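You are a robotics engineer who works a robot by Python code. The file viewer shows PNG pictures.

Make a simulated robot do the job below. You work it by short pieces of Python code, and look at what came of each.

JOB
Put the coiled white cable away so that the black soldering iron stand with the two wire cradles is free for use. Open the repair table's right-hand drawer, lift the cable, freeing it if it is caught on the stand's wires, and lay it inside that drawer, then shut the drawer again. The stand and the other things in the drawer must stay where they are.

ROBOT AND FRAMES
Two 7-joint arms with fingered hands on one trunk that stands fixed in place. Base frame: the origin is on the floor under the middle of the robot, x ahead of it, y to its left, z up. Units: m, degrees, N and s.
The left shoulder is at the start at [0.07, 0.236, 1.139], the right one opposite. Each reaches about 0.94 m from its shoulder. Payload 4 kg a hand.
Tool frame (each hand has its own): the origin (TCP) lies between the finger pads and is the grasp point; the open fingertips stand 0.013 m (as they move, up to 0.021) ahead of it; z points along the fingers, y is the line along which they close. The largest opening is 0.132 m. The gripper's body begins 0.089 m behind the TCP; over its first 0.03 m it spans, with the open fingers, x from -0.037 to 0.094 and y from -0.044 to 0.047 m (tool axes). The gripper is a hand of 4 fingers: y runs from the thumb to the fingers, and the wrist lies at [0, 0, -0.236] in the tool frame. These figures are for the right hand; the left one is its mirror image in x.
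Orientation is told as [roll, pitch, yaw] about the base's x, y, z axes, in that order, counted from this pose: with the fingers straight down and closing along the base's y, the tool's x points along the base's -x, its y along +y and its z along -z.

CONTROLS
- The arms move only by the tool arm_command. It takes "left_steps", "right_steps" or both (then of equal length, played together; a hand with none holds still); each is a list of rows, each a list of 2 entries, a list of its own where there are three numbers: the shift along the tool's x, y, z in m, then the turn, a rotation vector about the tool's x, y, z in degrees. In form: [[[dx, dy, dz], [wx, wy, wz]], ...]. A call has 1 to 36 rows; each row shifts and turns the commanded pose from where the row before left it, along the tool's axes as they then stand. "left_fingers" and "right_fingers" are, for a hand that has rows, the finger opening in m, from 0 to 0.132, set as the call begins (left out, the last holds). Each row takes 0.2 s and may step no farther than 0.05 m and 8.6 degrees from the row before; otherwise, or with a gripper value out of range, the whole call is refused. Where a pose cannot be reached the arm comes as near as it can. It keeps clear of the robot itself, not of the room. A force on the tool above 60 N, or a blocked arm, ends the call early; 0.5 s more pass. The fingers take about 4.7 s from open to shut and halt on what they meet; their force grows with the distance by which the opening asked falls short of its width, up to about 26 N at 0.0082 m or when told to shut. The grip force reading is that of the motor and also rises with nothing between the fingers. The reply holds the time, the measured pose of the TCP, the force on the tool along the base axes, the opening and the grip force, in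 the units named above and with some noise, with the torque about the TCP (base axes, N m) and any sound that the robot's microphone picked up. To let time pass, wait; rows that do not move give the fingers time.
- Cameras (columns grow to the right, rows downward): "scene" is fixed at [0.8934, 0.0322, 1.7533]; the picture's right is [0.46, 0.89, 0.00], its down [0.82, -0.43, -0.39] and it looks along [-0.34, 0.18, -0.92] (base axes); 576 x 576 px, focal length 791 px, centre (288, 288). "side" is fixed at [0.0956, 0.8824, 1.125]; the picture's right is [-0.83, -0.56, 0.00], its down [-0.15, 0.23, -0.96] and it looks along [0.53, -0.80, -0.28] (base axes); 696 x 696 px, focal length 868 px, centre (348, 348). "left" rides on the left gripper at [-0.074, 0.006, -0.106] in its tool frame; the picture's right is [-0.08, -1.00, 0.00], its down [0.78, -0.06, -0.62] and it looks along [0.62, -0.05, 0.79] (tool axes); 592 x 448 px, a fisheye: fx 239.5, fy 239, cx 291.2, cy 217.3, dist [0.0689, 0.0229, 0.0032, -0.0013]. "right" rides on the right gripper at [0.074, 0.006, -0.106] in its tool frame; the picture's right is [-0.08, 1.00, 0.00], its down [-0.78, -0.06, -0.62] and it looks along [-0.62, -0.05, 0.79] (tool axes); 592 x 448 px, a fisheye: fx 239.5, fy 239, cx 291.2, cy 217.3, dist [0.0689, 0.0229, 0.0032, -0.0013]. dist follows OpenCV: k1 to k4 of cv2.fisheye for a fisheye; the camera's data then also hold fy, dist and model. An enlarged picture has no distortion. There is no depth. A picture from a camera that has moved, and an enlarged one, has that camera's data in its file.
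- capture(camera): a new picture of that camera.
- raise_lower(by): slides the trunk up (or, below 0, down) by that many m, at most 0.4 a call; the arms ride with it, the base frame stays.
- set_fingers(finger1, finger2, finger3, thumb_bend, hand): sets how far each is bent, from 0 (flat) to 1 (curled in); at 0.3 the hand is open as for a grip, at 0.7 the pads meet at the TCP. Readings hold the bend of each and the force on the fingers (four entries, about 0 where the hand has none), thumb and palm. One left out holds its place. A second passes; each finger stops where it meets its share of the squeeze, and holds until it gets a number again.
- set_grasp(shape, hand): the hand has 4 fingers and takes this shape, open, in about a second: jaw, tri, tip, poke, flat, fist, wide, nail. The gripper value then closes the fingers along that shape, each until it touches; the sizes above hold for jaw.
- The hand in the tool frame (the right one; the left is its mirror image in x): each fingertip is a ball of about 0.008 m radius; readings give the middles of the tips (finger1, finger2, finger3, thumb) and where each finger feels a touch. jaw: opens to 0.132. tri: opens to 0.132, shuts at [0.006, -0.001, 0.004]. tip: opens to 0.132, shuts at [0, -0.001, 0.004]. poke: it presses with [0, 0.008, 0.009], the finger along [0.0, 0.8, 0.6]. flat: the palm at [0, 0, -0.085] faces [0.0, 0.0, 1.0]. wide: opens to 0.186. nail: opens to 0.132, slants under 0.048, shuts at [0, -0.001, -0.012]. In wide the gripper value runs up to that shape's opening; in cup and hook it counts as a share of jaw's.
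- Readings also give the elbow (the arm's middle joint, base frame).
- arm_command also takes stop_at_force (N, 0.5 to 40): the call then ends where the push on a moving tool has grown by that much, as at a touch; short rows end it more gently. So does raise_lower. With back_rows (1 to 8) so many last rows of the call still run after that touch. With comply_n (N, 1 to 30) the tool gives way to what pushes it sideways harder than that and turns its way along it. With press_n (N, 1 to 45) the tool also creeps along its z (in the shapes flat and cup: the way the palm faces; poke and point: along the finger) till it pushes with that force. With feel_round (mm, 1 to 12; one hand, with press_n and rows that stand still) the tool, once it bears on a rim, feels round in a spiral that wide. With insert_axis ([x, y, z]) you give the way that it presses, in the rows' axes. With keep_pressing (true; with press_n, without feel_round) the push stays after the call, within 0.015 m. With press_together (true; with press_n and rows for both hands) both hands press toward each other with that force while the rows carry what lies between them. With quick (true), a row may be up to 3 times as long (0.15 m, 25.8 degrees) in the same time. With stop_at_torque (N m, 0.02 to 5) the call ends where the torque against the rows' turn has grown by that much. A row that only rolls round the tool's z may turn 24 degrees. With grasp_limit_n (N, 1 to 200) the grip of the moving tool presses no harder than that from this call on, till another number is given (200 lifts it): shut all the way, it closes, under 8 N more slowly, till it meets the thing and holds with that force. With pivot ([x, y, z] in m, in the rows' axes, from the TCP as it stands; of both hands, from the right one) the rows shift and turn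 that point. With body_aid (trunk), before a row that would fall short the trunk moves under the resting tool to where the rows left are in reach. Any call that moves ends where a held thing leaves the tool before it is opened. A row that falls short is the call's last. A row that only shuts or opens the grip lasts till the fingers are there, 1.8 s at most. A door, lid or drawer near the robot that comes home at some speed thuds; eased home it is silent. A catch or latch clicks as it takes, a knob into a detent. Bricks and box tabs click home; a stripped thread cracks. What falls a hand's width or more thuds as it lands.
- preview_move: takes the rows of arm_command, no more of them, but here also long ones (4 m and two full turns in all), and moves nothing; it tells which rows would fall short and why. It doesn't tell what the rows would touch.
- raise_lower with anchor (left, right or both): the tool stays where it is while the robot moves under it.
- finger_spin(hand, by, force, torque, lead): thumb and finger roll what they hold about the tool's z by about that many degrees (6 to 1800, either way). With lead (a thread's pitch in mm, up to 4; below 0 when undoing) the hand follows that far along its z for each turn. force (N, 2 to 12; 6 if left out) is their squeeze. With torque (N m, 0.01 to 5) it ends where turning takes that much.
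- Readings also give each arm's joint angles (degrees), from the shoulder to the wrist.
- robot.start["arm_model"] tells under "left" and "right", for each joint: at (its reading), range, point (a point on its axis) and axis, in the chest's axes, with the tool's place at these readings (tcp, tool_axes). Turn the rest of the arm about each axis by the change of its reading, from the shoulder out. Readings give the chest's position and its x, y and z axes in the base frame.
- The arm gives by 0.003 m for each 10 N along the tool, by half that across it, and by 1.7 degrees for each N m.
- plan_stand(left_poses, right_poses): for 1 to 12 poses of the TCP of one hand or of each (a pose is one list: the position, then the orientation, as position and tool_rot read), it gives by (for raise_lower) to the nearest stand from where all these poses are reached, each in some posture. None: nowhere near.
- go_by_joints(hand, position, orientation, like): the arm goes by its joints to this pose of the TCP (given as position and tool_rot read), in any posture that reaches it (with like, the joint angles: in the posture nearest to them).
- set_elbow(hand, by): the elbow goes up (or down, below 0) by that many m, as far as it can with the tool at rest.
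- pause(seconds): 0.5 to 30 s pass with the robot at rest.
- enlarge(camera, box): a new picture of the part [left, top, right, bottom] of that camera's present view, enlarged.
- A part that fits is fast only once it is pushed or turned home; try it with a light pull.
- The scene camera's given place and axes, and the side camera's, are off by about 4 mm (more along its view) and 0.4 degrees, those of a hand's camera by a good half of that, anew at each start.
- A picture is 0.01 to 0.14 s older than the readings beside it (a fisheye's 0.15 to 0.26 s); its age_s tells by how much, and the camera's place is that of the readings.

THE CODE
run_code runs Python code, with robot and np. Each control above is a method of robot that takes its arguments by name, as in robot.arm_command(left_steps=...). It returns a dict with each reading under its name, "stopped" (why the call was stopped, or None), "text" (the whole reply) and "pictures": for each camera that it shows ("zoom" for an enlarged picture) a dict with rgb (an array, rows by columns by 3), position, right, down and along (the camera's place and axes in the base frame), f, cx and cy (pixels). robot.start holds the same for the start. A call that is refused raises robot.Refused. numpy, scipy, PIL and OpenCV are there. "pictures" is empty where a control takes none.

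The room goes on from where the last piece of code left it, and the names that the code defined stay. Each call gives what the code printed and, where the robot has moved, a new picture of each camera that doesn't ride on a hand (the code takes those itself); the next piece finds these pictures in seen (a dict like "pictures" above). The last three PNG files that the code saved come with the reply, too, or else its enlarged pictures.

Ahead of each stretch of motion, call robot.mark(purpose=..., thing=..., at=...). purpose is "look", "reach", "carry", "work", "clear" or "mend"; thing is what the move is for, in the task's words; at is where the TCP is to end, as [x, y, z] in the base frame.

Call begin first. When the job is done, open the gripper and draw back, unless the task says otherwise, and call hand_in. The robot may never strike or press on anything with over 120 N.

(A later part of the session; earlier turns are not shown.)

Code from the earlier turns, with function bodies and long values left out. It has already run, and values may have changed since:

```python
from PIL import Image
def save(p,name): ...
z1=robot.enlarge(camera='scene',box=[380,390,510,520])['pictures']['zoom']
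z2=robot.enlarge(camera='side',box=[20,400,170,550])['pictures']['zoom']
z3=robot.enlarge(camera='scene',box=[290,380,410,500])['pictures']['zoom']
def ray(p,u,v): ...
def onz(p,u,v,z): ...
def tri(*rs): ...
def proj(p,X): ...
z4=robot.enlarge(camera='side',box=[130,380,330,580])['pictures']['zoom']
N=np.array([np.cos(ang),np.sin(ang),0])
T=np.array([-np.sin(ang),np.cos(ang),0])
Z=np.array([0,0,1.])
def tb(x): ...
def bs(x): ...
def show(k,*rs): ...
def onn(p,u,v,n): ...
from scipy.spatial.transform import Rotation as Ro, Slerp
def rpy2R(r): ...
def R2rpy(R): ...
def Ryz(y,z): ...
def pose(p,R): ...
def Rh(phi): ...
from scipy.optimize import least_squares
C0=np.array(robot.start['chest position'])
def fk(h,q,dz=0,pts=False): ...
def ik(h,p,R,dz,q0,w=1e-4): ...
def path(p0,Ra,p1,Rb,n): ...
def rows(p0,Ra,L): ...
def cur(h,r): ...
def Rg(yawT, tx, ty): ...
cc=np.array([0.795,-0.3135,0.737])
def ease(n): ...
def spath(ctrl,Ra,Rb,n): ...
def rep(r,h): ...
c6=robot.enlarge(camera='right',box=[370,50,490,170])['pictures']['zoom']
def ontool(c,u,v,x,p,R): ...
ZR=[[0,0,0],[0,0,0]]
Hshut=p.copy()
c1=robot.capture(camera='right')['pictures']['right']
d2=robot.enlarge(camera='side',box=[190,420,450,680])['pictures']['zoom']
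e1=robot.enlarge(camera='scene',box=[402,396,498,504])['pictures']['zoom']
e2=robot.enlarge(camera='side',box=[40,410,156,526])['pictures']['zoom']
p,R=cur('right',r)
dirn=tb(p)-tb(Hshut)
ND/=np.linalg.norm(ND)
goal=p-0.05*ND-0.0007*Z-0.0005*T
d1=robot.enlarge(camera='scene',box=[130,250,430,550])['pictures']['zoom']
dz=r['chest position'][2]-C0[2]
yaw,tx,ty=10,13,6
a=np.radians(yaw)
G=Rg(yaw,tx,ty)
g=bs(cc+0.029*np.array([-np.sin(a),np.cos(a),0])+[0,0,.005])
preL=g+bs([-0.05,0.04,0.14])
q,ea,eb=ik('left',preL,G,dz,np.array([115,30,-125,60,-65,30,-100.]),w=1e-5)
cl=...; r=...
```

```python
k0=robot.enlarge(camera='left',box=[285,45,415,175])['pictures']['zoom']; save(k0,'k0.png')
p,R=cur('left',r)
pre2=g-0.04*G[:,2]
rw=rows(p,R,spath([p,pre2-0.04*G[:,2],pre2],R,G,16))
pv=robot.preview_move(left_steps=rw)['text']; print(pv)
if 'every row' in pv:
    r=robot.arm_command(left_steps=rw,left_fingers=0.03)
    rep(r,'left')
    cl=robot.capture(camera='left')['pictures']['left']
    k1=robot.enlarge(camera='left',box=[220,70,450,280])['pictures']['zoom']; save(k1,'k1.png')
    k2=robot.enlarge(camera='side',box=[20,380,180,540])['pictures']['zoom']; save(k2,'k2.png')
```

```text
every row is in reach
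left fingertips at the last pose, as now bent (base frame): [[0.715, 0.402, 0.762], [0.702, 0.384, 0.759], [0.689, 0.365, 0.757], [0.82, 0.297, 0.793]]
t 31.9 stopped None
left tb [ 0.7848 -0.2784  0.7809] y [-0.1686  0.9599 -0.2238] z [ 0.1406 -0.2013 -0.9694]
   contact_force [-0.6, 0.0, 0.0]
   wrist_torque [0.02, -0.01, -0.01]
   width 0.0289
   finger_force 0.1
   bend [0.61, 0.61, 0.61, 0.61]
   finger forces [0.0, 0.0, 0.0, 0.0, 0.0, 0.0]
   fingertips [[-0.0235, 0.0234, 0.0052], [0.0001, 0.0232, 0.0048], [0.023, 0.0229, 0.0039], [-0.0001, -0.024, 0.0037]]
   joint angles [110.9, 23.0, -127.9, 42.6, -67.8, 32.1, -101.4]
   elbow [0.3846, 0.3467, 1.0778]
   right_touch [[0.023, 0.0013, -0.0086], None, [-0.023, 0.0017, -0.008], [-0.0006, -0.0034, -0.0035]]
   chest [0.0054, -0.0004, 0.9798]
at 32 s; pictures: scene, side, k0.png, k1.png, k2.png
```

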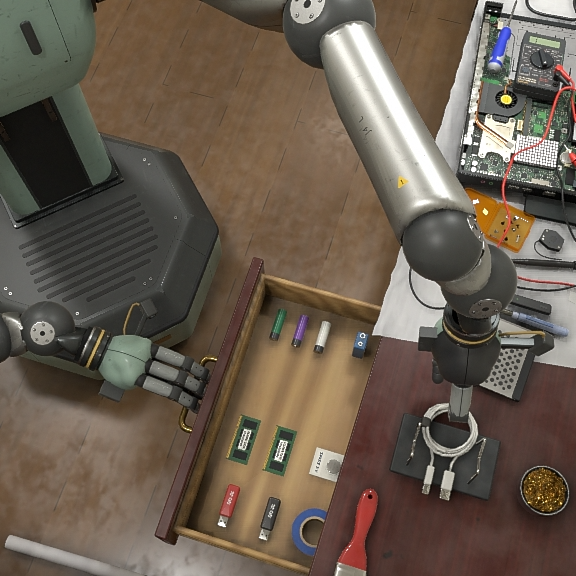

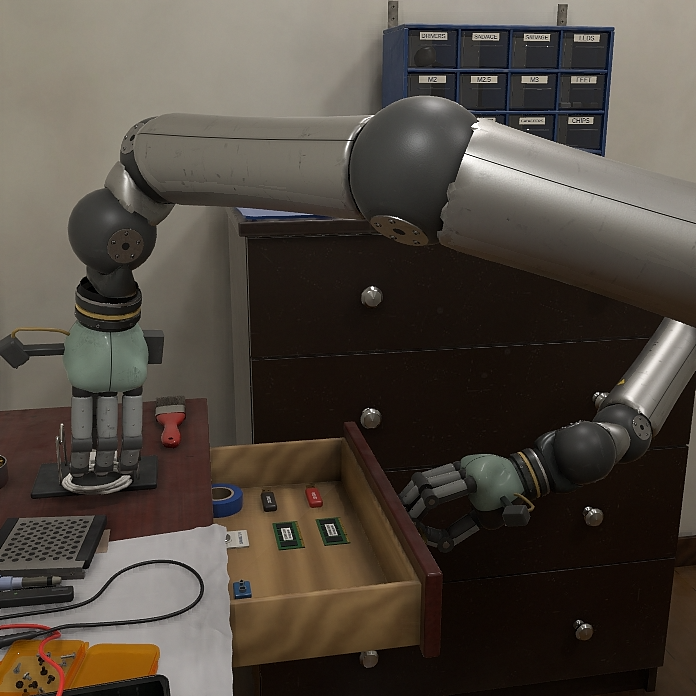

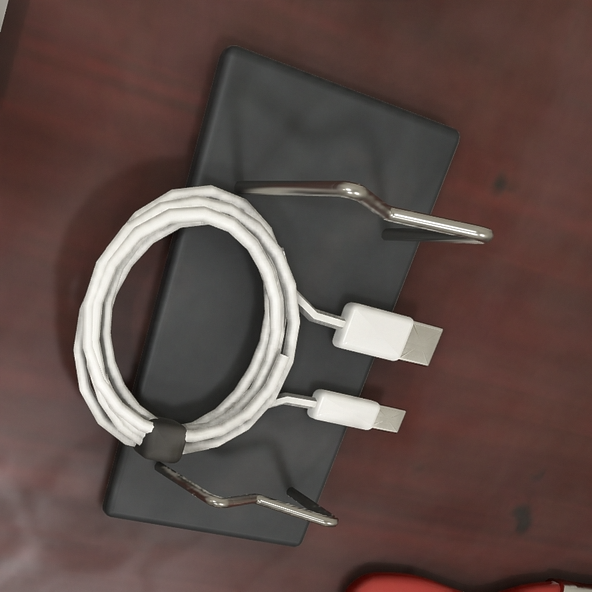

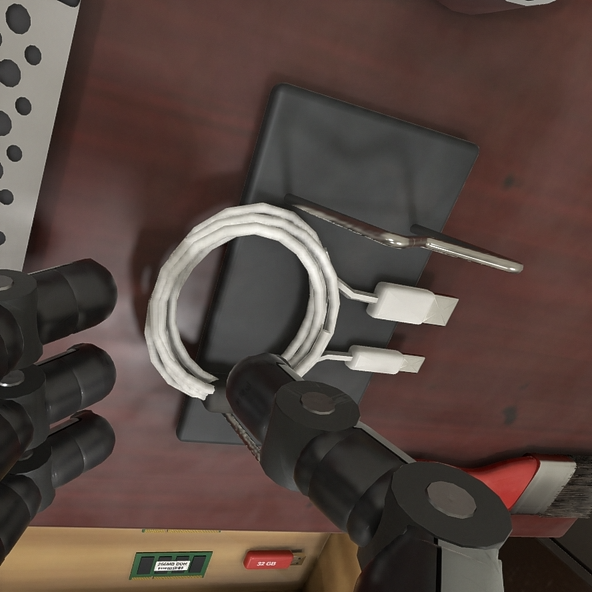

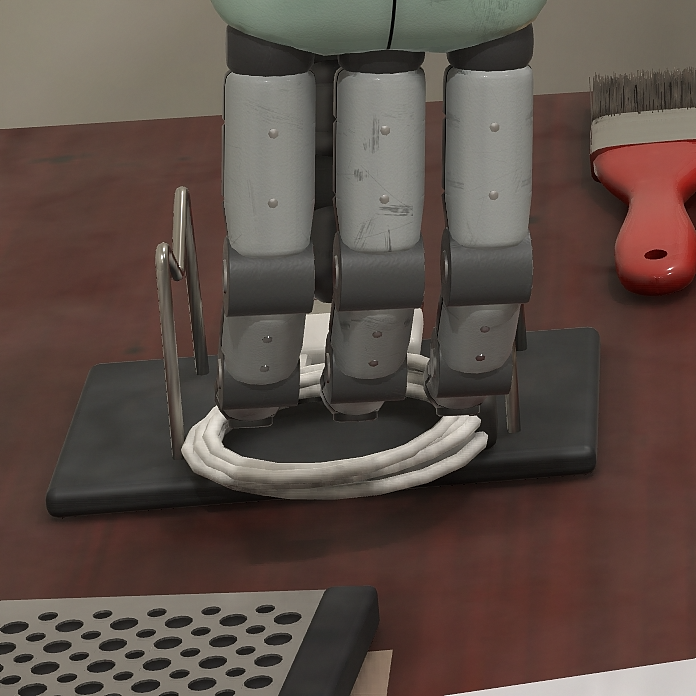

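```python
show('cable end',ray(k0,284,355),ray(k1,329,334),ray(z1,290,273),ray(z2,368,288))
show('cable end hand only',ray(k0,284,355),ray(k1,329,334))
show('cable end k1+side',ray(z2,368,288),ray(k1,329,334))
show('cable end k1+scene',ray(z1,290,273),ray(k1,329,334))
show('usbA corner',ray(k0,443,329),ray(k1,459,298),ray(z1,304,488))
show('usbA corner hand',ray(k0,443,329),ray(k1,459,298))
show('base corner',ray(k0,229,48),ray(k1,279,86))
show('base corner2',ray(k0,106,513),ray(k1,179,439))
show('spot',ray(k0,521,519),ray(k1,510,414))
show('spot all',ray(k0,521,519),ray(k1,510,414),ray(z3,337,419),ray(z4,207,266))
from PIL import ImageDraw
def overlay(c,curves,name):
    im=Image.fromarray(np.array(c['rgb']).astype(np.uint8)); d=ImageDraw.Draw(im)
    for pts,col in curves:
        uv=[tuple(proj(c,x)) for x in pts]
        if len(uv)>1: d.line(uv,fill=col,width=1)
        else: d.ellipse([uv[0][0]-3,uv[0][1]-3,uv[0][0]+3,uv[0][1]+3],outline=col)
    im.save(name)
def circ(c,rad): return [bs(np.array(c)+rad*np.array([np.cos(u),np.sin(u),0])) for u in np.linspace(0,2*np.pi,60)]
p,R=cur('left',r)
tips=[([p+R@np.array(t)],'yellow') for t in r['left_fingertips']]
cv=[(circ(cc,0.030),'red'),(circ(cc,0.035),'blue')]+tips
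overlay(k1,cv,'o1.png');overlay(k2,cv,'o2.png');overlay(c6,cv,'o3.png')
```

```text
cable end [0.8119 0.299  0.7439] [ 0.7936 -0.3448  0.7439] [0.0034 0.0019 0.0017 0.0023]
cable end hand only [0.8135 0.2934 0.7377] [ 0.7908 -0.3499  0.7377] [0.0017 0.0017]
cable end k1+side [0.8143 0.2976 0.7421] [ 0.7943 -0.3475  0.7421] [0.0016 0.0016]
cable end k1+scene [0.8127 0.2996 0.7472] [ 0.7946 -0.3449  0.7472] [0.0002 0.0002]
usbA corner [0.8639 0.272  0.7373] [ 0.8125 -0.4002  0.7373] [0.0031 0.0009 0.0022]
usbA corner hand [0.8685 0.265  0.728 ] [ 0.811  -0.4085  0.728 ] [0.0014 0.0014]
base corner [0.8398 0.3669 0.7089] [ 0.8606 -0.315   0.7089] [0.0011 0.0011]
base corner2 [0.743  0.2752 0.7179] [ 0.7273 -0.3143  0.7179] [0.001 0.001]
spot [0.8881 0.1659 0.7149] [ 0.7566 -0.4936  0.7149] [0.0016 0.0016]
spot all [0.8242 0.1989 0.742 ] [ 0.7333 -0.4256  0.742 ] [0.0389 0.0456 0.0448 0.0464]
at 32 s; pictures: o1.png, o2.png, o3.png
```

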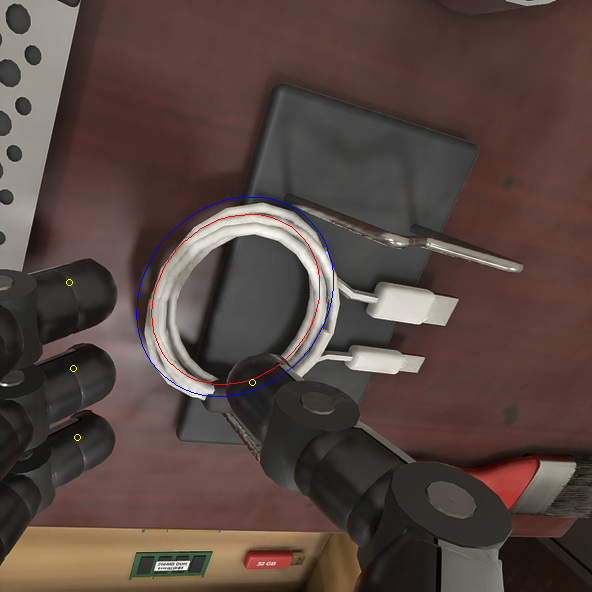

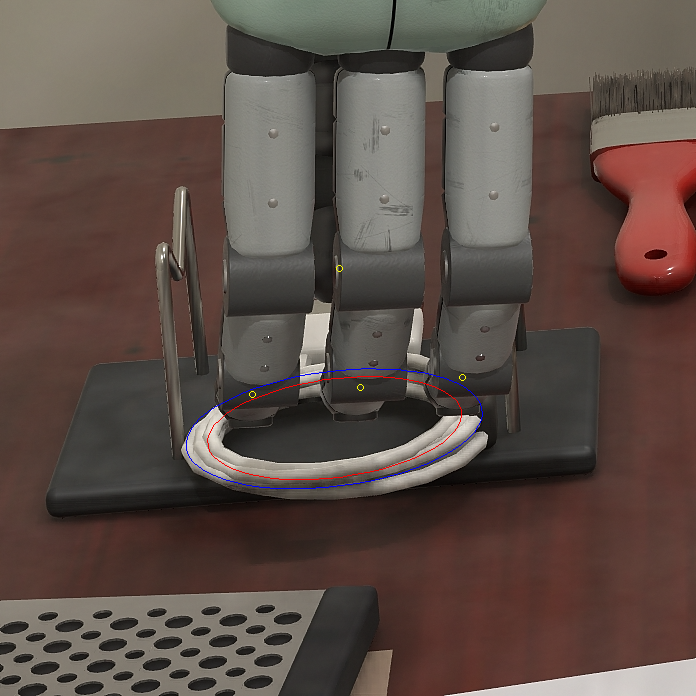

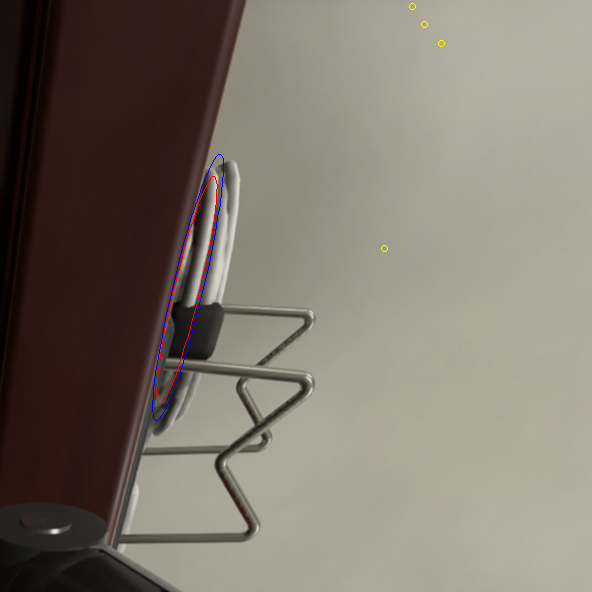

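```python
cc2=np.array([0.7945,-0.3148,0.7355])
g=bs(cc2+0.0305*np.array([-np.sin(a),np.cos(a),0])+[0,0,.0045])
robot.mark(purpose='reach',thing='coiled white cable',at=g.tolist())
p,R=cur('left',r)
r=robot.arm_command(left_steps=rows(p,R,path(p,R,g,G,6)),left_fingers=0.024,stop_at_force=3)
rep(r,'left'); print(tb(g))
k1=robot.enlarge(camera='left',box=[200,80,450,300])['pictures']['zoom']; save(k1,'k1.png')
if r['left_position'][2]<0.7435:
    r=robot.arm_command(left_steps=[ZR],left_fingers=0.0,grasp_limit_n=12)
    rep(r,'left')
k3=robot.enlarge(camera='left',box=[200,80,450,300])['pictures']['zoom']; save(k3,'k3.png')
k2=robot.enlarge(camera='side',box=[20,380,180,540])['pictures']['zoom']; save(k2,'k2.png')
```

```text
t 34.4 stopped stopped in row 6 (left hand): the force on the tool changed by as much as was asked; the commanded pose now lies on the row's line, as far along as the tool got
left tb [ 0.7889 -0.2843  0.7421] y [-0.1686  0.9599 -0.2238] z [ 0.1406 -0.2013 -0.9694]
   contact_force [0.3, 0.9, -0.1]
   wrist_torque [-0.01, -0.01, 0.04]
   width 0.0236
   finger_force 0.0
   bend [0.63, 0.63, 0.63, 0.63]
   finger forces [0.0, 0.0, 0.0, 0.0, 0.1, 0.1]
   fingertips [[-0.0229, 0.0196, 0.0048], [0.0001, 0.0198, 0.0052], [0.0234, 0.0203, 0.0049], [0.0, -0.0224, 0.0042]]
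   joint angles [106.7, 22.6, -127.6, 41.2, -64.3, 30.8, -100.5]
   elbow [0.3909, 0.3456, 1.0536]
   right_touch [[0.0228, 0.0018, -0.0089], None, [-0.0233, 0.002, -0.0073], [0.0007, -0.0023, -0.0041]]
   chest [0.0044, 0.0003, 0.9785]
[ 0.7892 -0.2848  0.74  ]
t 36.3 stopped None
left tb [ 0.7891 -0.285   0.7413] y [-0.172   0.9593 -0.2238] z [ 0.1413 -0.2008 -0.9694]
   contact_force [-0.8, 0.6, -0.6]
   wrist_torque [0.03, 0.0, 0.0]
   width 0.0051
   finger_force 11.7
   bend [0.71, 0.67, 0.7, 0.68]
   finger forces [2.0, 4.5, 2.8, 0.0, 9.5, 0.0]
   fingertips [[-0.0221, 0.006, 0.0041], [-0.0001, 0.0131, 0.0047], [0.0229, 0.0081, 0.0052], [-0.0005, -0.0105, 0.0038]]
   joint angles [106.6, 22.6, -127.6, 41.2, -64.3, 30.7, -100.4]
   elbow [0.3927, 0.3454, 1.0534]
   left_touch [[-0.0199, -0.0007, 0.0046], [-0.0012, 0.007, 0.0062], [0.019, 0.0029, 0.005], [0.0012, -0.0033, 0.0018]]
   right_touch [[0.0225, 0.0024, -0.0086], None, [-0.023, 0.0031, -0.0082], None]
   chest [0.0044, 0.0003, 0.9784]
at 36 s; pictures: scene, side, k1.png, k3.png, k2.png
```

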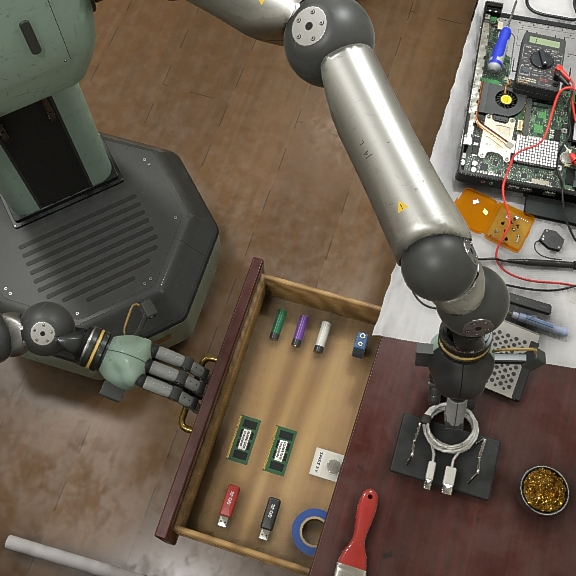

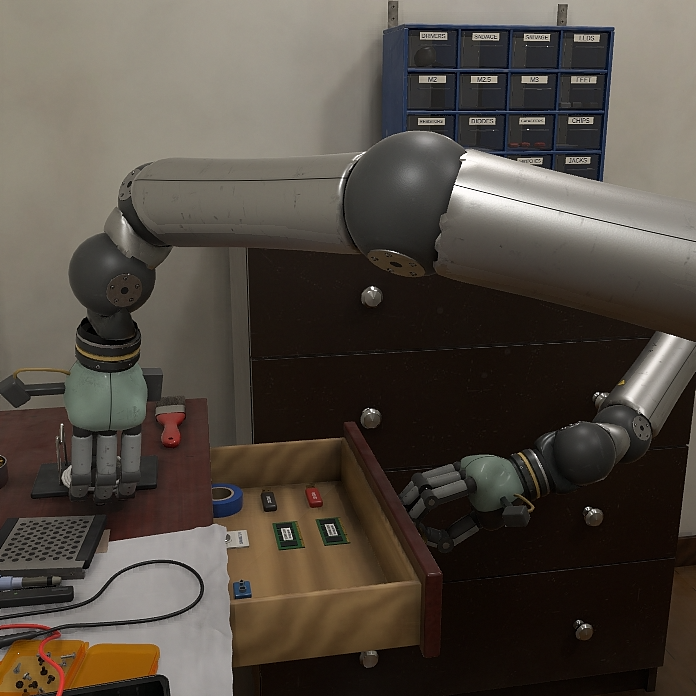

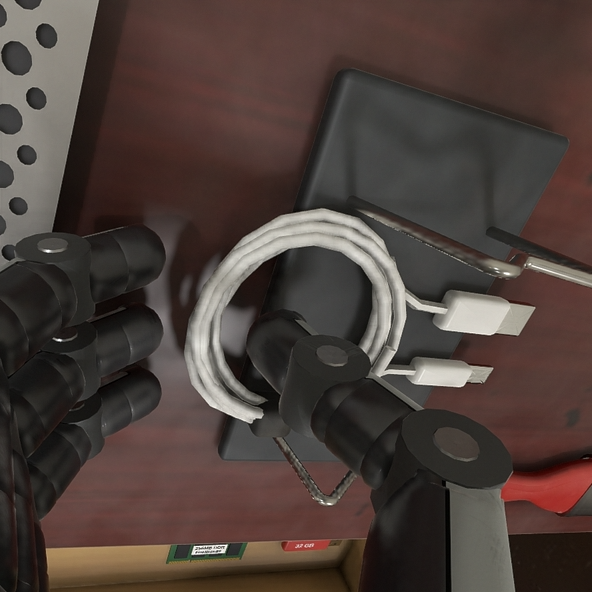

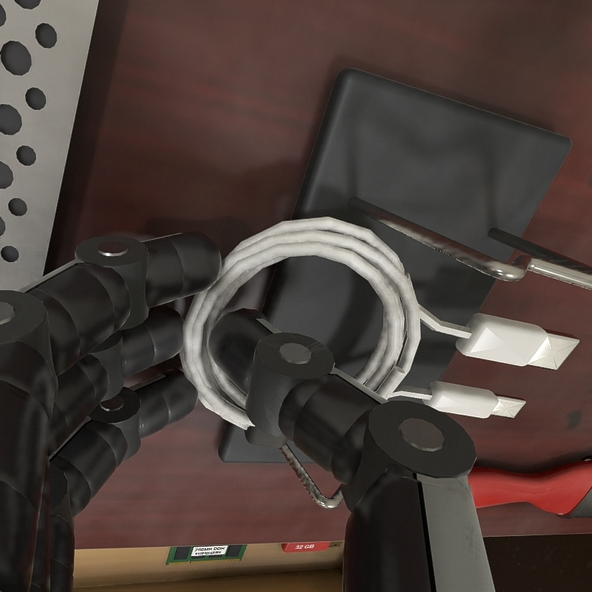

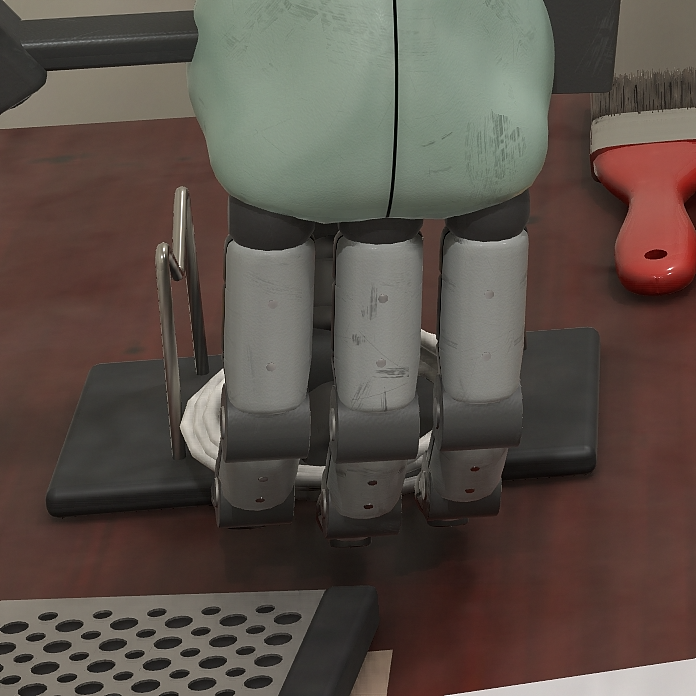

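```python
p,R=cur('left',r)
up=p+bs([-0.008,0.022,0.07])
robot.mark(purpose='carry',thing='coiled white cable',at=bs([0.565,-0.283,0.625]).tolist())
rw=rows(p,R,spath([p,p+bs([0.001,0.014,0.022]),up],R,R,8))
pv=robot.preview_move(left_steps=rw)['text']; print(pv)
if 'every row' in pv:
    r=robot.arm_command(left_steps=rw)
    rep(r,'left')
    m1=robot.enlarge(camera='left',box=[220,80,480,300])['pictures']['zoom']; save(m1,'m1.png')
    m2=robot.enlarge(camera='side',box=[20,380,180,540])['pictures']['zoom']; save(m2,'m2.png')
    m3=robot.enlarge(camera='scene',box=[385,380,525,520])['pictures']['zoom']; save(m3,'m3.png')
```

```text
every row is in reach
left fingertips at the last pose, as now bent (base frame): [[0.755, 0.372, 0.808], [0.736, 0.357, 0.803], [0.727, 0.336, 0.802], [0.755, 0.344, 0.81]]
t 38.4 stopped None
left tb [ 0.7818 -0.2619  0.8114] y [-0.167   0.9602 -0.2238] z [ 0.1403 -0.2015 -0.9694]
   contact_force [-0.7, 0.1, 0.7]
   wrist_torque [0.0, 0.02, -0.02]
   width 0.0043
   finger_force 11.8
   bend [0.71, 0.67, 0.7, 0.68]
   finger forces [1.5, 5.1, 2.9, 0.0, 9.6, 0.0]
   fingertips [[-0.0221, 0.006, 0.0041], [0.0005, 0.0132, 0.006], [0.0229, 0.0081, 0.0052], [-0.0005, -0.0105, 0.0038]]
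   joint angles [115.0, 25.6, -127.4, 46.6, -70.7, 31.7, -102.1]
   elbow [0.3727, 0.3637, 1.1024]
   left_touch [[-0.0194, 0.0003, 0.0038], [-0.0014, 0.0062, 0.0058], [0.0188, 0.0027, 0.005], [0.0007, -0.0039, 0.002]]
   right_touch [[0.0229, 0.001, -0.0092], None, [-0.0242, 0.0034, -0.0075], None]
   chest [0.0044, 0.0004, 0.9784]
at 38 s; pictures: scene, side, m1.png, m2.png, m3.png
```

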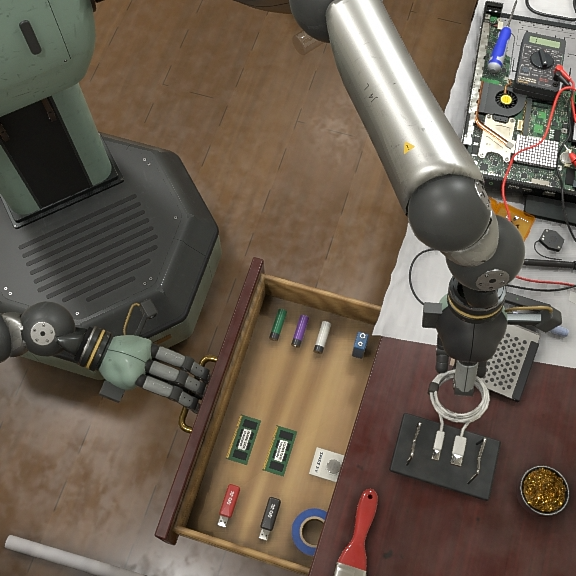

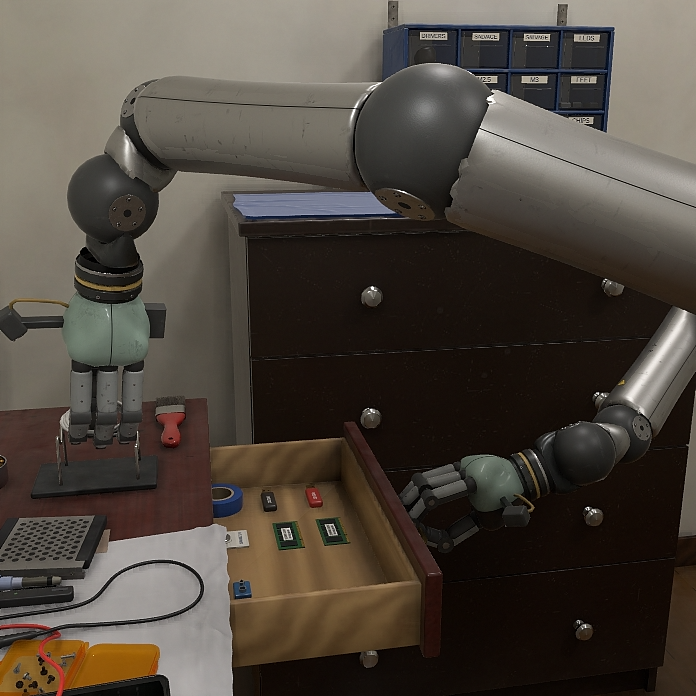

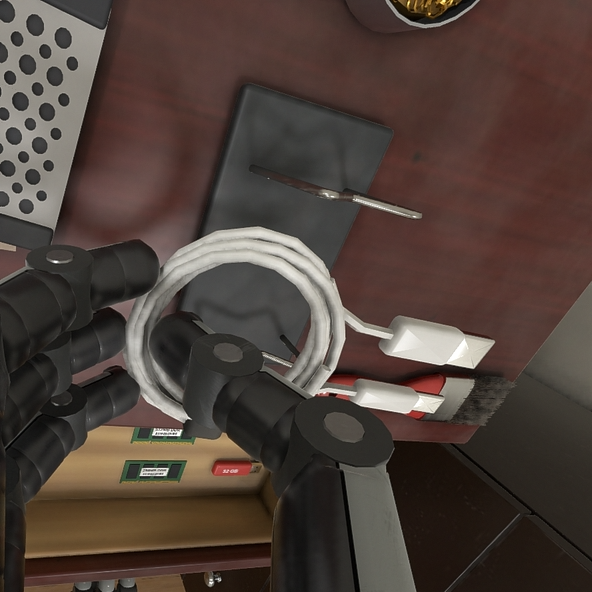

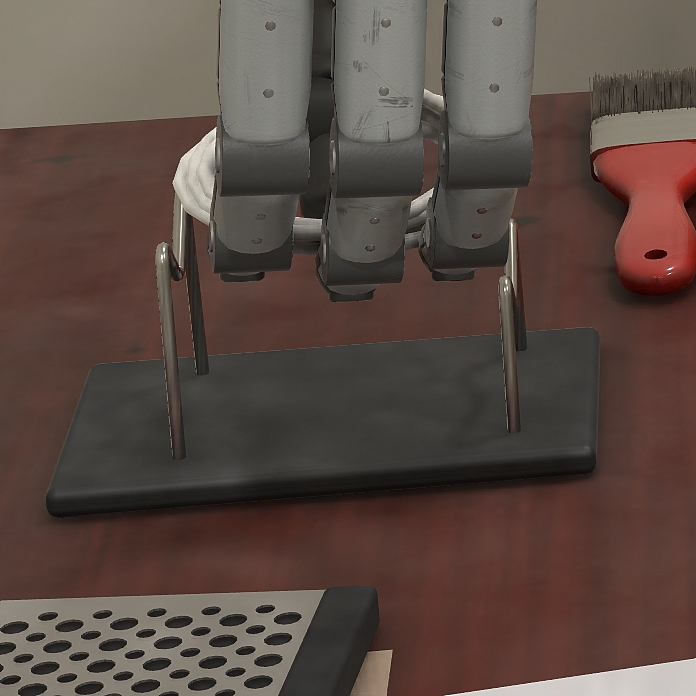

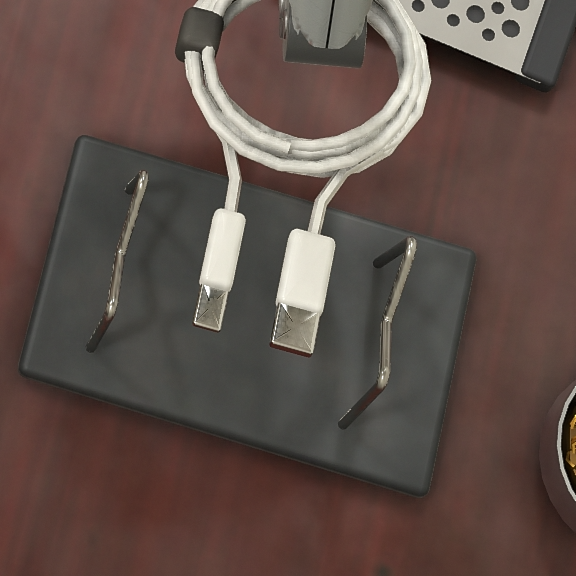

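```python
p,R=cur('left',r)
# model points (resting pose) from scene zoom
mp={'A1':(onz(z1,304,488,.7352),(311,352),(494,341)),'A2':(onz(z1,264,481,.7352),(271,344),(475,367)),
    'B1':(onz(z1,213,461,.734),(219,328),(444,397)),'B2':(onz(z1,188,457,.734),(194,323),(433,412)),
    'end':(onz(z1,290,273,.7426),(290,147),(326,368)),'tie':(onz(z1,204,141,.744),(202,25),None)}
c0=bs(cc2)
def res(x):
    Rc=Ro.from_rotvec(x[:3]).as_matrix(); out=[]
    for k,(X,uv3,uv1) in mp.items():
        Y=x[3:]+Rc@(X-c0)
        for c,uv in ((m3,uv3),(m1,uv1)):
            if uv: o,d=ray(c,*uv); out+=list(np.cross(Y-o,d))
    gp=x[3:]+Rc@bs(0.0305*np.array([-np.sin(a),np.cos(a),0]))
    out+=list(2*(gp-(p+R@np.array([0,0.0012,0.004]))))
    return np.array(out)
s=least_squares(res,np.r_[0,0,0,c0+[0,0,.08]]); Rc=Ro.from_rotvec(s.x[:3]).as_matrix()
print(np.degrees(tb(s.x[:3])),tb(s.x[3:]),np.abs(s.fun).max())
Rct=R.T@Rc; cct=R.T@(s.x[3:]-p); print('centre in tool',cct,'normal in tool',Rct@Z,'axis in tool',Rct@(-T))
for k,uv,z in [('bat g',(274,174),.617),('bat p',(318,187),.617),('bat w',(361,199),.617),('9V',(436,207),.612),('spare',(359,379),.612),('ram1',(214,317),.612),('ram2',(321,348),.612),('wall floor',(261,92),.611),('wall top in',(257,58),.67),('wall top in2',(101,529),.67),('front top in',(256,18),.689),('front top in2',(70,555),.689)]: print(k,tb(onz(d1,*uv,z)))
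def hand_pts(w=0.0):
    o=[]
    for x in (-.023,0,.023):
        o+=[([x,.013+w,.005],.009),([x,.028+w*.8,-.018],.013),([x,.040+w*.55,-.047],.015),([x,.033,-.095],.013)]
    o+=[([0,-.0105-w,.004],.009),([0,-.024-w*.8,-.018],.013),([0,-.044-w*.55,-.044],.015),([-.08,.006,-.108],.02),([.04,0,-.12],.02)]
    return o
cab=[c0+bs(0.035*np.array([np.cos(u),np.sin(u),0])) for u in np.linspace(0,2*np.pi,24)]+[v[0] for v in mp.values()]
def place(th,cn,ct,extra=0):
    Rz=Ro.from_euler('z',th,degrees=True).as_matrix()
    Rp=Rz@Rct.T
    pp=bs([cn,ct,0.611+0.0065])-Rp@cct
    return pp,Rp@Ro.from_euler('x',extra,degrees=True).as_matrix()
for th in (65,75):
  for ex in (0,5):
    pp,Rp=place(th,0.58,-0.283,ex)
    H=hand_pts(0.008); hp=np.array([tb(pp+Rp@np.array(x)) for x,_ in H]); rr=np.array([x for _,x in H])
    cp=np.array([tb(pp+Rp@(cct+Rct@(X-c0))) for X in cab])
    low=hp[:,2]-rr<0.69
    print(th,ex,tb(pp),'z',tb(Rp[:,2]),'hand low min',(hp[low]-rr[low,None]).min(0),'max',(hp[low]+rr[low,None]).max(0),'cable',cp.min(0),cp.max(0))
    print(robot.preview_move(left_steps=rows(p,R,[(pp+0.15*Z,Rp),(pp,Rp)]))['text'])
```

```text
[-9.5363 -5.9668 -1.0117] [ 0.7865 -0.2911  0.8128] 0.0009144774512241591
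centre in tool [ 0.0009 -0.0292  0.0052] normal in tool [-0.0317 -0.0428 -0.9986] axis in tool [ 0.1995 -0.9793  0.0356]
bat g [ 0.5218 -0.2335  0.617 ]
bat p [ 0.5581 -0.2326  0.617 ]
bat w [ 0.5931 -0.2312  0.617 ]
9V [ 0.6506 -0.217   0.612 ]
spare [ 0.6348 -0.3649  0.612 ]
ram1 [ 0.5154 -0.3553  0.612 ]
ram2 [ 0.6003 -0.3518  0.612 ]
wall floor [ 0.4881 -0.1687  0.611 ]
wall top in [ 0.4851 -0.1648  0.67  ]
wall top in2 [ 0.5002 -0.5313  0.67  ]
front top in [ 0.4764 -0.141   0.689 ]
front top in2 [ 0.4897 -0.5546  0.689 ]
65 0 [ 0.5516 -0.2754  0.6215] z [ 0.049   0.0208 -0.9986] hand low min [ 0.4858 -0.3033  0.6059] max [ 0.6114 -0.2286  0.6825] cable [ 0.5452 -0.3312  0.616 ] [ 0.6656 -0.2482  0.626 ]
every row is in reach
left fingertips at the last pose, as now bent (base frame): [[0.573, 0.198, 0.617], [0.579, 0.175, 0.614], [0.595, 0.157, 0.614], [0.599, 0.187, 0.618]]
65 5 [ 0.5516 -0.2754  0.6215] z [ 0.1335  0.0003 -0.9911] hand low min [ 0.4822 -0.3027  0.6041] max [ 0.6073 -0.2276  0.6864] cable [ 0.5455 -0.3315  0.6171] [ 0.6655 -0.2483  0.6296]
every row is in reach
left fingertips at the last pose, as now bent (base frame): [[0.573, 0.198, 0.616], [0.579, 0.175, 0.612], [0.595, 0.158, 0.613], [0.599, 0.187, 0.619]]
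75 0 [ 0.5507 -0.2805  0.6215] z [ 0.0447  0.029  -0.9986] hand low min [ 0.4879 -0.317   0.6059] max [ 0.612  -0.2411  0.6825] cable [ 0.5451 -0.3177  0.616 ] [ 0.6673 -0.248   0.626 ]
every row is in reach
left fingertips at the last pose, as now bent (base frame): [[0.573, 0.19, 0.617], [0.583, 0.169, 0.613], [0.601, 0.154, 0.614], [0.601, 0.184, 0.618]]
75 5 [ 0.5507 -0.2805  0.6215] z [ 0.1314  0.0235 -0.9911] hand low min [ 0.4842 -0.3166  0.6041] max [ 0.6078 -0.2408  0.6864] cable [ 0.5455 -0.318   0.6171] [ 0.6672 -0.2481  0.6296]
every row is in reach
left fingertips at the last pose, as now bent (base frame): [[0.573, 0.191, 0.616], [0.583, 0.169, 0.612], [0.602, 0.155, 0.613], [0.601, 0.184, 0.619]]
at 38 s; pictures: scene, side
```

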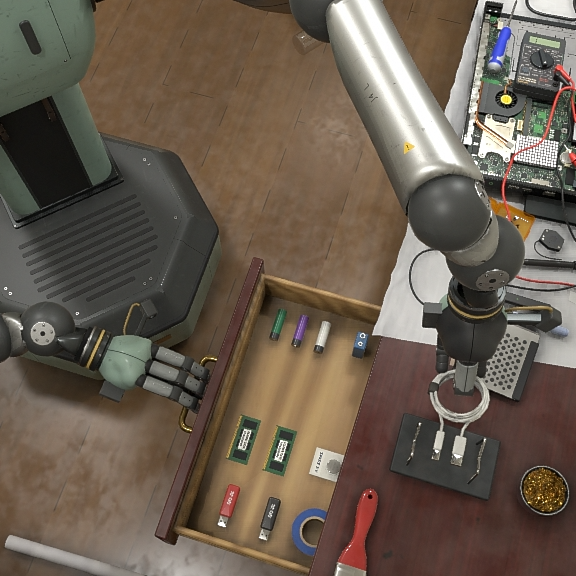

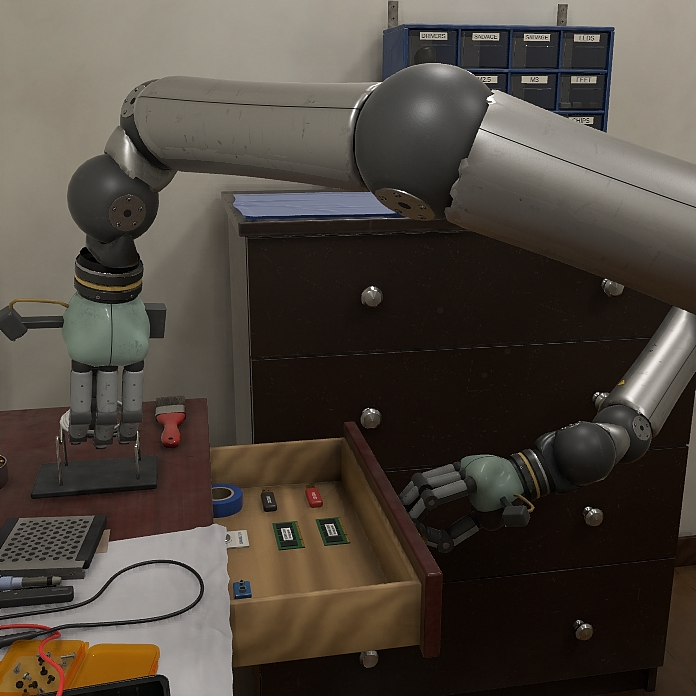

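```python
from scipy.interpolate import PchipInterpolator
p,R=cur('left',r)
pp,Rp=place(75,0.592,-0.290)
Rp=Ryz(Rp[:,1],-Z+0.02*N+0.01*T)
PL=tb(pp); PL[2]=0.625; print(PL)
W=np.array([tb(p),[0.70,-0.268,0.822],[0.59,-0.283,0.805],[0.551,PL[1],0.76],[0.548,PL[1],0.71],[0.551,PL[1],0.68],[PL[0],PL[1],0.642]])
sl=np.r_[0,np.cumsum(np.linalg.norm(np.diff(W,axis=0),axis=1))]; sl/=sl[-1]
f=PchipInterpolator(sl,W); sp=Slerp([0,1],Ro.from_matrix([R,Rp]))
L=[]
for u in ease(26):
    v=min(1,u/sl[3]); v=np.sin(v*np.pi/2)
    L.append((bs(f(u)),sp(v).as_matrix()))
ok=True
for q_,R_ in L:
    cp=np.array([tb(q_+R_@(cct+Rct@(X-c0))) for X in cab])
    band=(cp[:,2]<0.735)&(cp[:,2]>0.68)
    if band.any() and cp[band,0].max()>0.669: ok=False; print('edge',tb(q_),cp[band,0].max())
rw=rows(p,R,L); print(max(np.linalg.norm(x[0]) for x in rw),max(np.linalg.norm(x[1]) for x in rw))
pv=robot.preview_move(left_steps=rw)['text']; print(pv)
if ok and 'every row' in pv:
    robot.mark(purpose='carry',thing='coiled white cable',at=bs(PL).tolist())
    r=robot.arm_command(left_steps=rw)
    rep(r,'left')
    m1=robot.capture(camera='left')['pictures']['left']; save(m1,'m1.png')
    m2=robot.enlarge(camera='side',box=[190,420,450,680])['pictures']['zoom']; save(m2,'m2.png')
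    m3=robot.enlarge(camera='scene',box=[130,250,430,550])['pictures']['zoom']; save(m3,'m3.png')
```

```text
[ 0.5627 -0.2875  0.625 ]
0.023750031099794663 7.534242081990597
every row is in reach
left fingertips at the last pose, as now bent (base frame): [[0.586, 0.194, 0.637], [0.596, 0.172, 0.634], [0.615, 0.157, 0.635], [0.614, 0.187, 0.638]]
t 44.7 stopped None
left tb [ 0.5622 -0.2887  0.6413] y [-0.9981  0.0562 -0.0244] z [ 0.0253  0.0143 -0.9996]
   contact_force [0.8, 0.7, -0.2]
   wrist_torque [0.0, 0.04, -0.02]
   width 0.0041
   finger_force 12.0
   bend [0.71, 0.68, 0.71, 0.68]
   finger forces [1.1, 5.9, 2.5, 0.0, 9.1, 0.1]
   fingertips [[-0.0225, 0.0053, 0.0037], [-0.0009, 0.012, 0.0044], [0.0229, 0.007, 0.0055], [-0.0005, -0.0116, 0.0034]]
   joint angles [107.3, 22.2, -124.7, 82.8, -65.1, 17.9, 10.2]
   elbow [0.3917, 0.3434, 1.0596]
   left_touch [[-0.0206, -0.0016, 0.0036], [-0.0005, 0.0057, 0.0066], [0.0193, 0.002, 0.0045], [0.0008, -0.005, 0.0031]]
   right_touch [[0.0234, 0.0016, -0.0089], None, [-0.0233, 0.0028, -0.0075], None]
   chest [0.0041, -0.0001, 0.9772]
at 45 s; pictures: scene, side, m1.png, m2.png, m3.png
```

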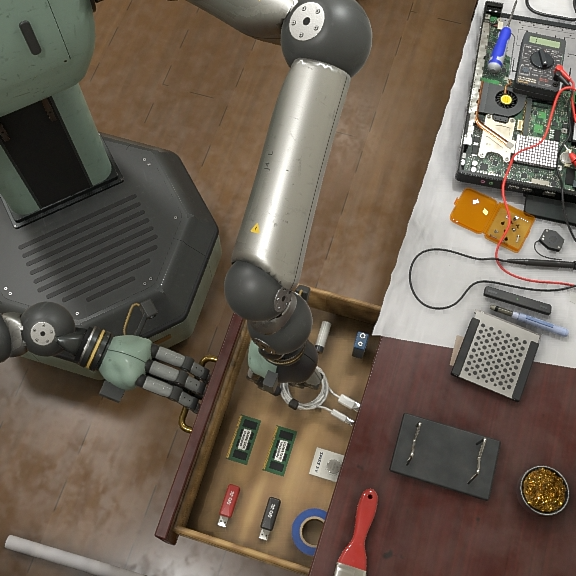

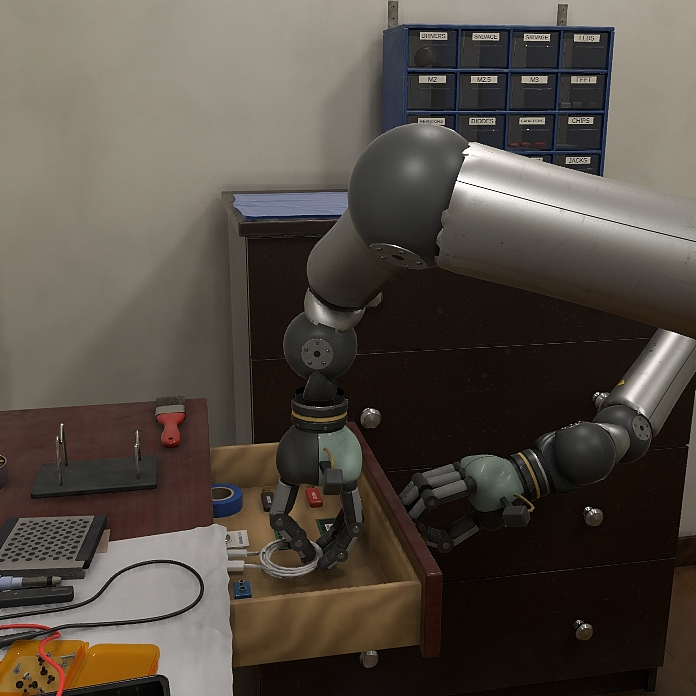

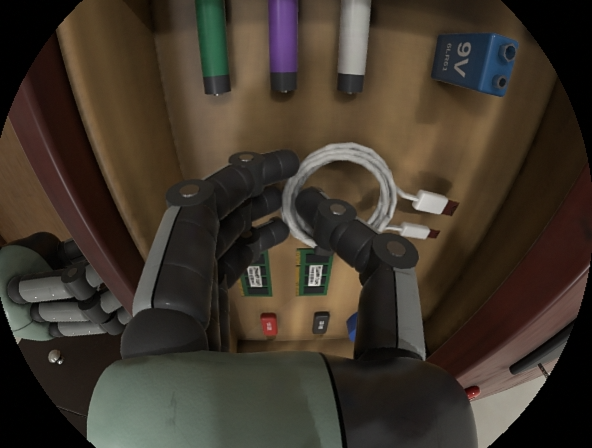

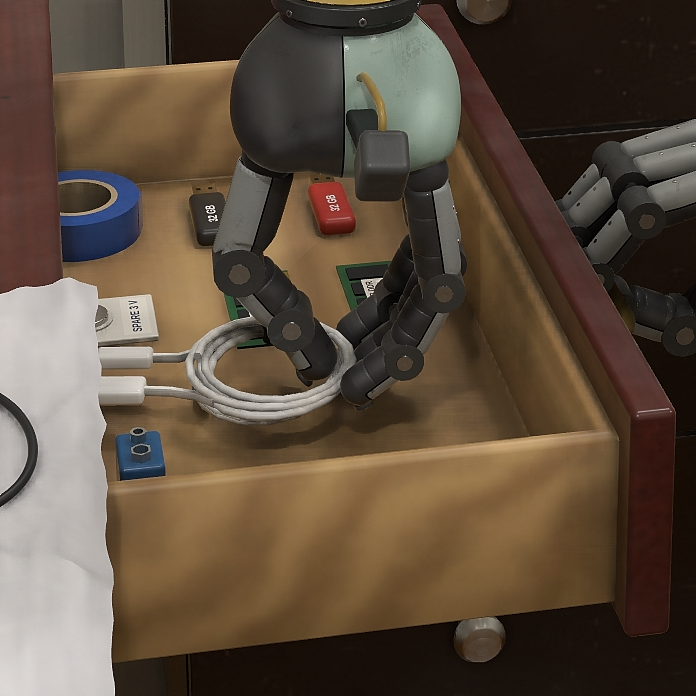

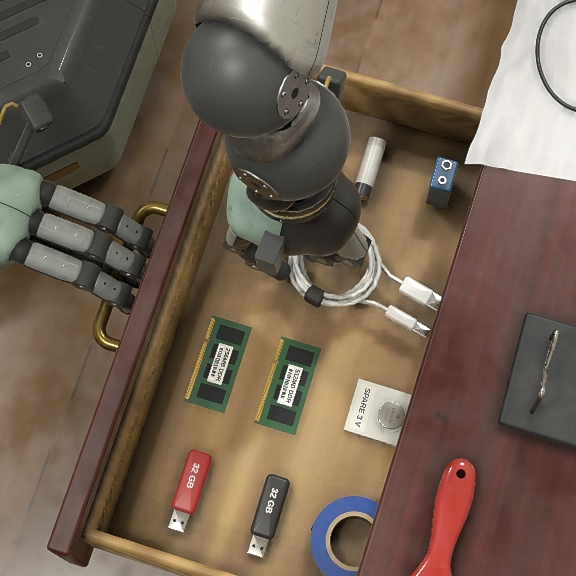

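```python
p,R=cur('left',r)
r=robot.arm_command(left_steps=rows(p,R,path(p,R,p-0.021*Z,R,6)),stop_at_force=2.5)
rep(r,'left')
if r['stopped']:
    p,R=cur('left',r)
    LCLR=bs([0.55,-0.17,0.87])
    robot.mark(purpose='clear',thing='coiled white cable',at=LCLR.tolist())
    r=robot.arm_command(left_steps=[ZR],left_fingers=0.026)
    rep(r,'left')
m1=robot.capture(camera='left')['pictures']['left']; save(m1,'m1.png')
m2=robot.enlarge(camera='side',box=[190,420,450,680])['pictures']['zoom']; save(m2,'m2.png')
```

```text
t 46.6 stopped stopped in row 6 (left hand): the force on the tool changed by as much as was asked; the commanded pose now lies on the row's line, as far along as the tool got
left tb [ 0.563  -0.2882  0.6241] y [-0.9982  0.0545 -0.0262] z [ 0.027   0.0143 -0.9995]
   contact_force [0.7, -0.2, 0.1]
   wrist_torque [0.03, 0.02, -0.01]
   width 0.0035
   finger_force 11.8
   bend [0.71, 0.68, 0.71, 0.69]
   finger forces [1.4, 5.6, 2.8, 0.0, 9.6, 0.0]
   fingertips [[-0.0225, 0.0053, 0.0037], [-0.0009, 0.012, 0.0044], [0.0229, 0.007, 0.0055], [0.0005, -0.0105, 0.0029]]
   joint angles [105.4, 22.0, -125.0, 81.9, -64.0, 16.7, 10.0]
   elbow [0.3944, 0.3406, 1.05]
   left_touch [[-0.0196, -0.0008, 0.0047], [-0.0015, 0.0059, 0.0059], [0.0189, 0.0018, 0.0051], [0.0013, -0.0055, 0.0032]]
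   right_touch [[0.023, 0.0022, -0.0092], None, [-0.0232, 0.0035, -0.0081], None]
   chest [0.0037, -0.0004, 0.9772]
t 48.9 stopped None
left tb [ 0.5629 -0.2888  0.6245] y [-0.9982  0.0544 -0.0244] z [ 0.0252  0.0126 -0.9996]
   contact_force [0.2, 0.9, 1.7]
   wrist_torque [-0.04, -0.01, 0.02]
   width 0.0258
   finger_force 0.1
   bend [0.62, 0.62, 0.62, 0.63]
   finger forces [0.0, 0.1, 2.4, 0.0, 0.0, 0.1]
   fingertips [[-0.0234, 0.021, 0.0042], [-0.0004, 0.0209, 0.0052], [0.0227, 0.0209, 0.0048], [0.0001, -0.0227, 0.0042]]
   joint angles [105.4, 21.9, -124.9, 81.8, -64.0, 16.7, 10.0]
   elbow [0.3944, 0.3406, 1.05]
   left_touch [None, None, [0.0263, 0.0197, 0.0135], None]
   right_touch [[0.0233, 0.0037, -0.0099], None, [-0.0235, 0.0028, -0.0082], None]
   chest [0.0044, 0.0008, 0.9784]
at 49 s; pictures: scene, side, m1.png, m2.png
```

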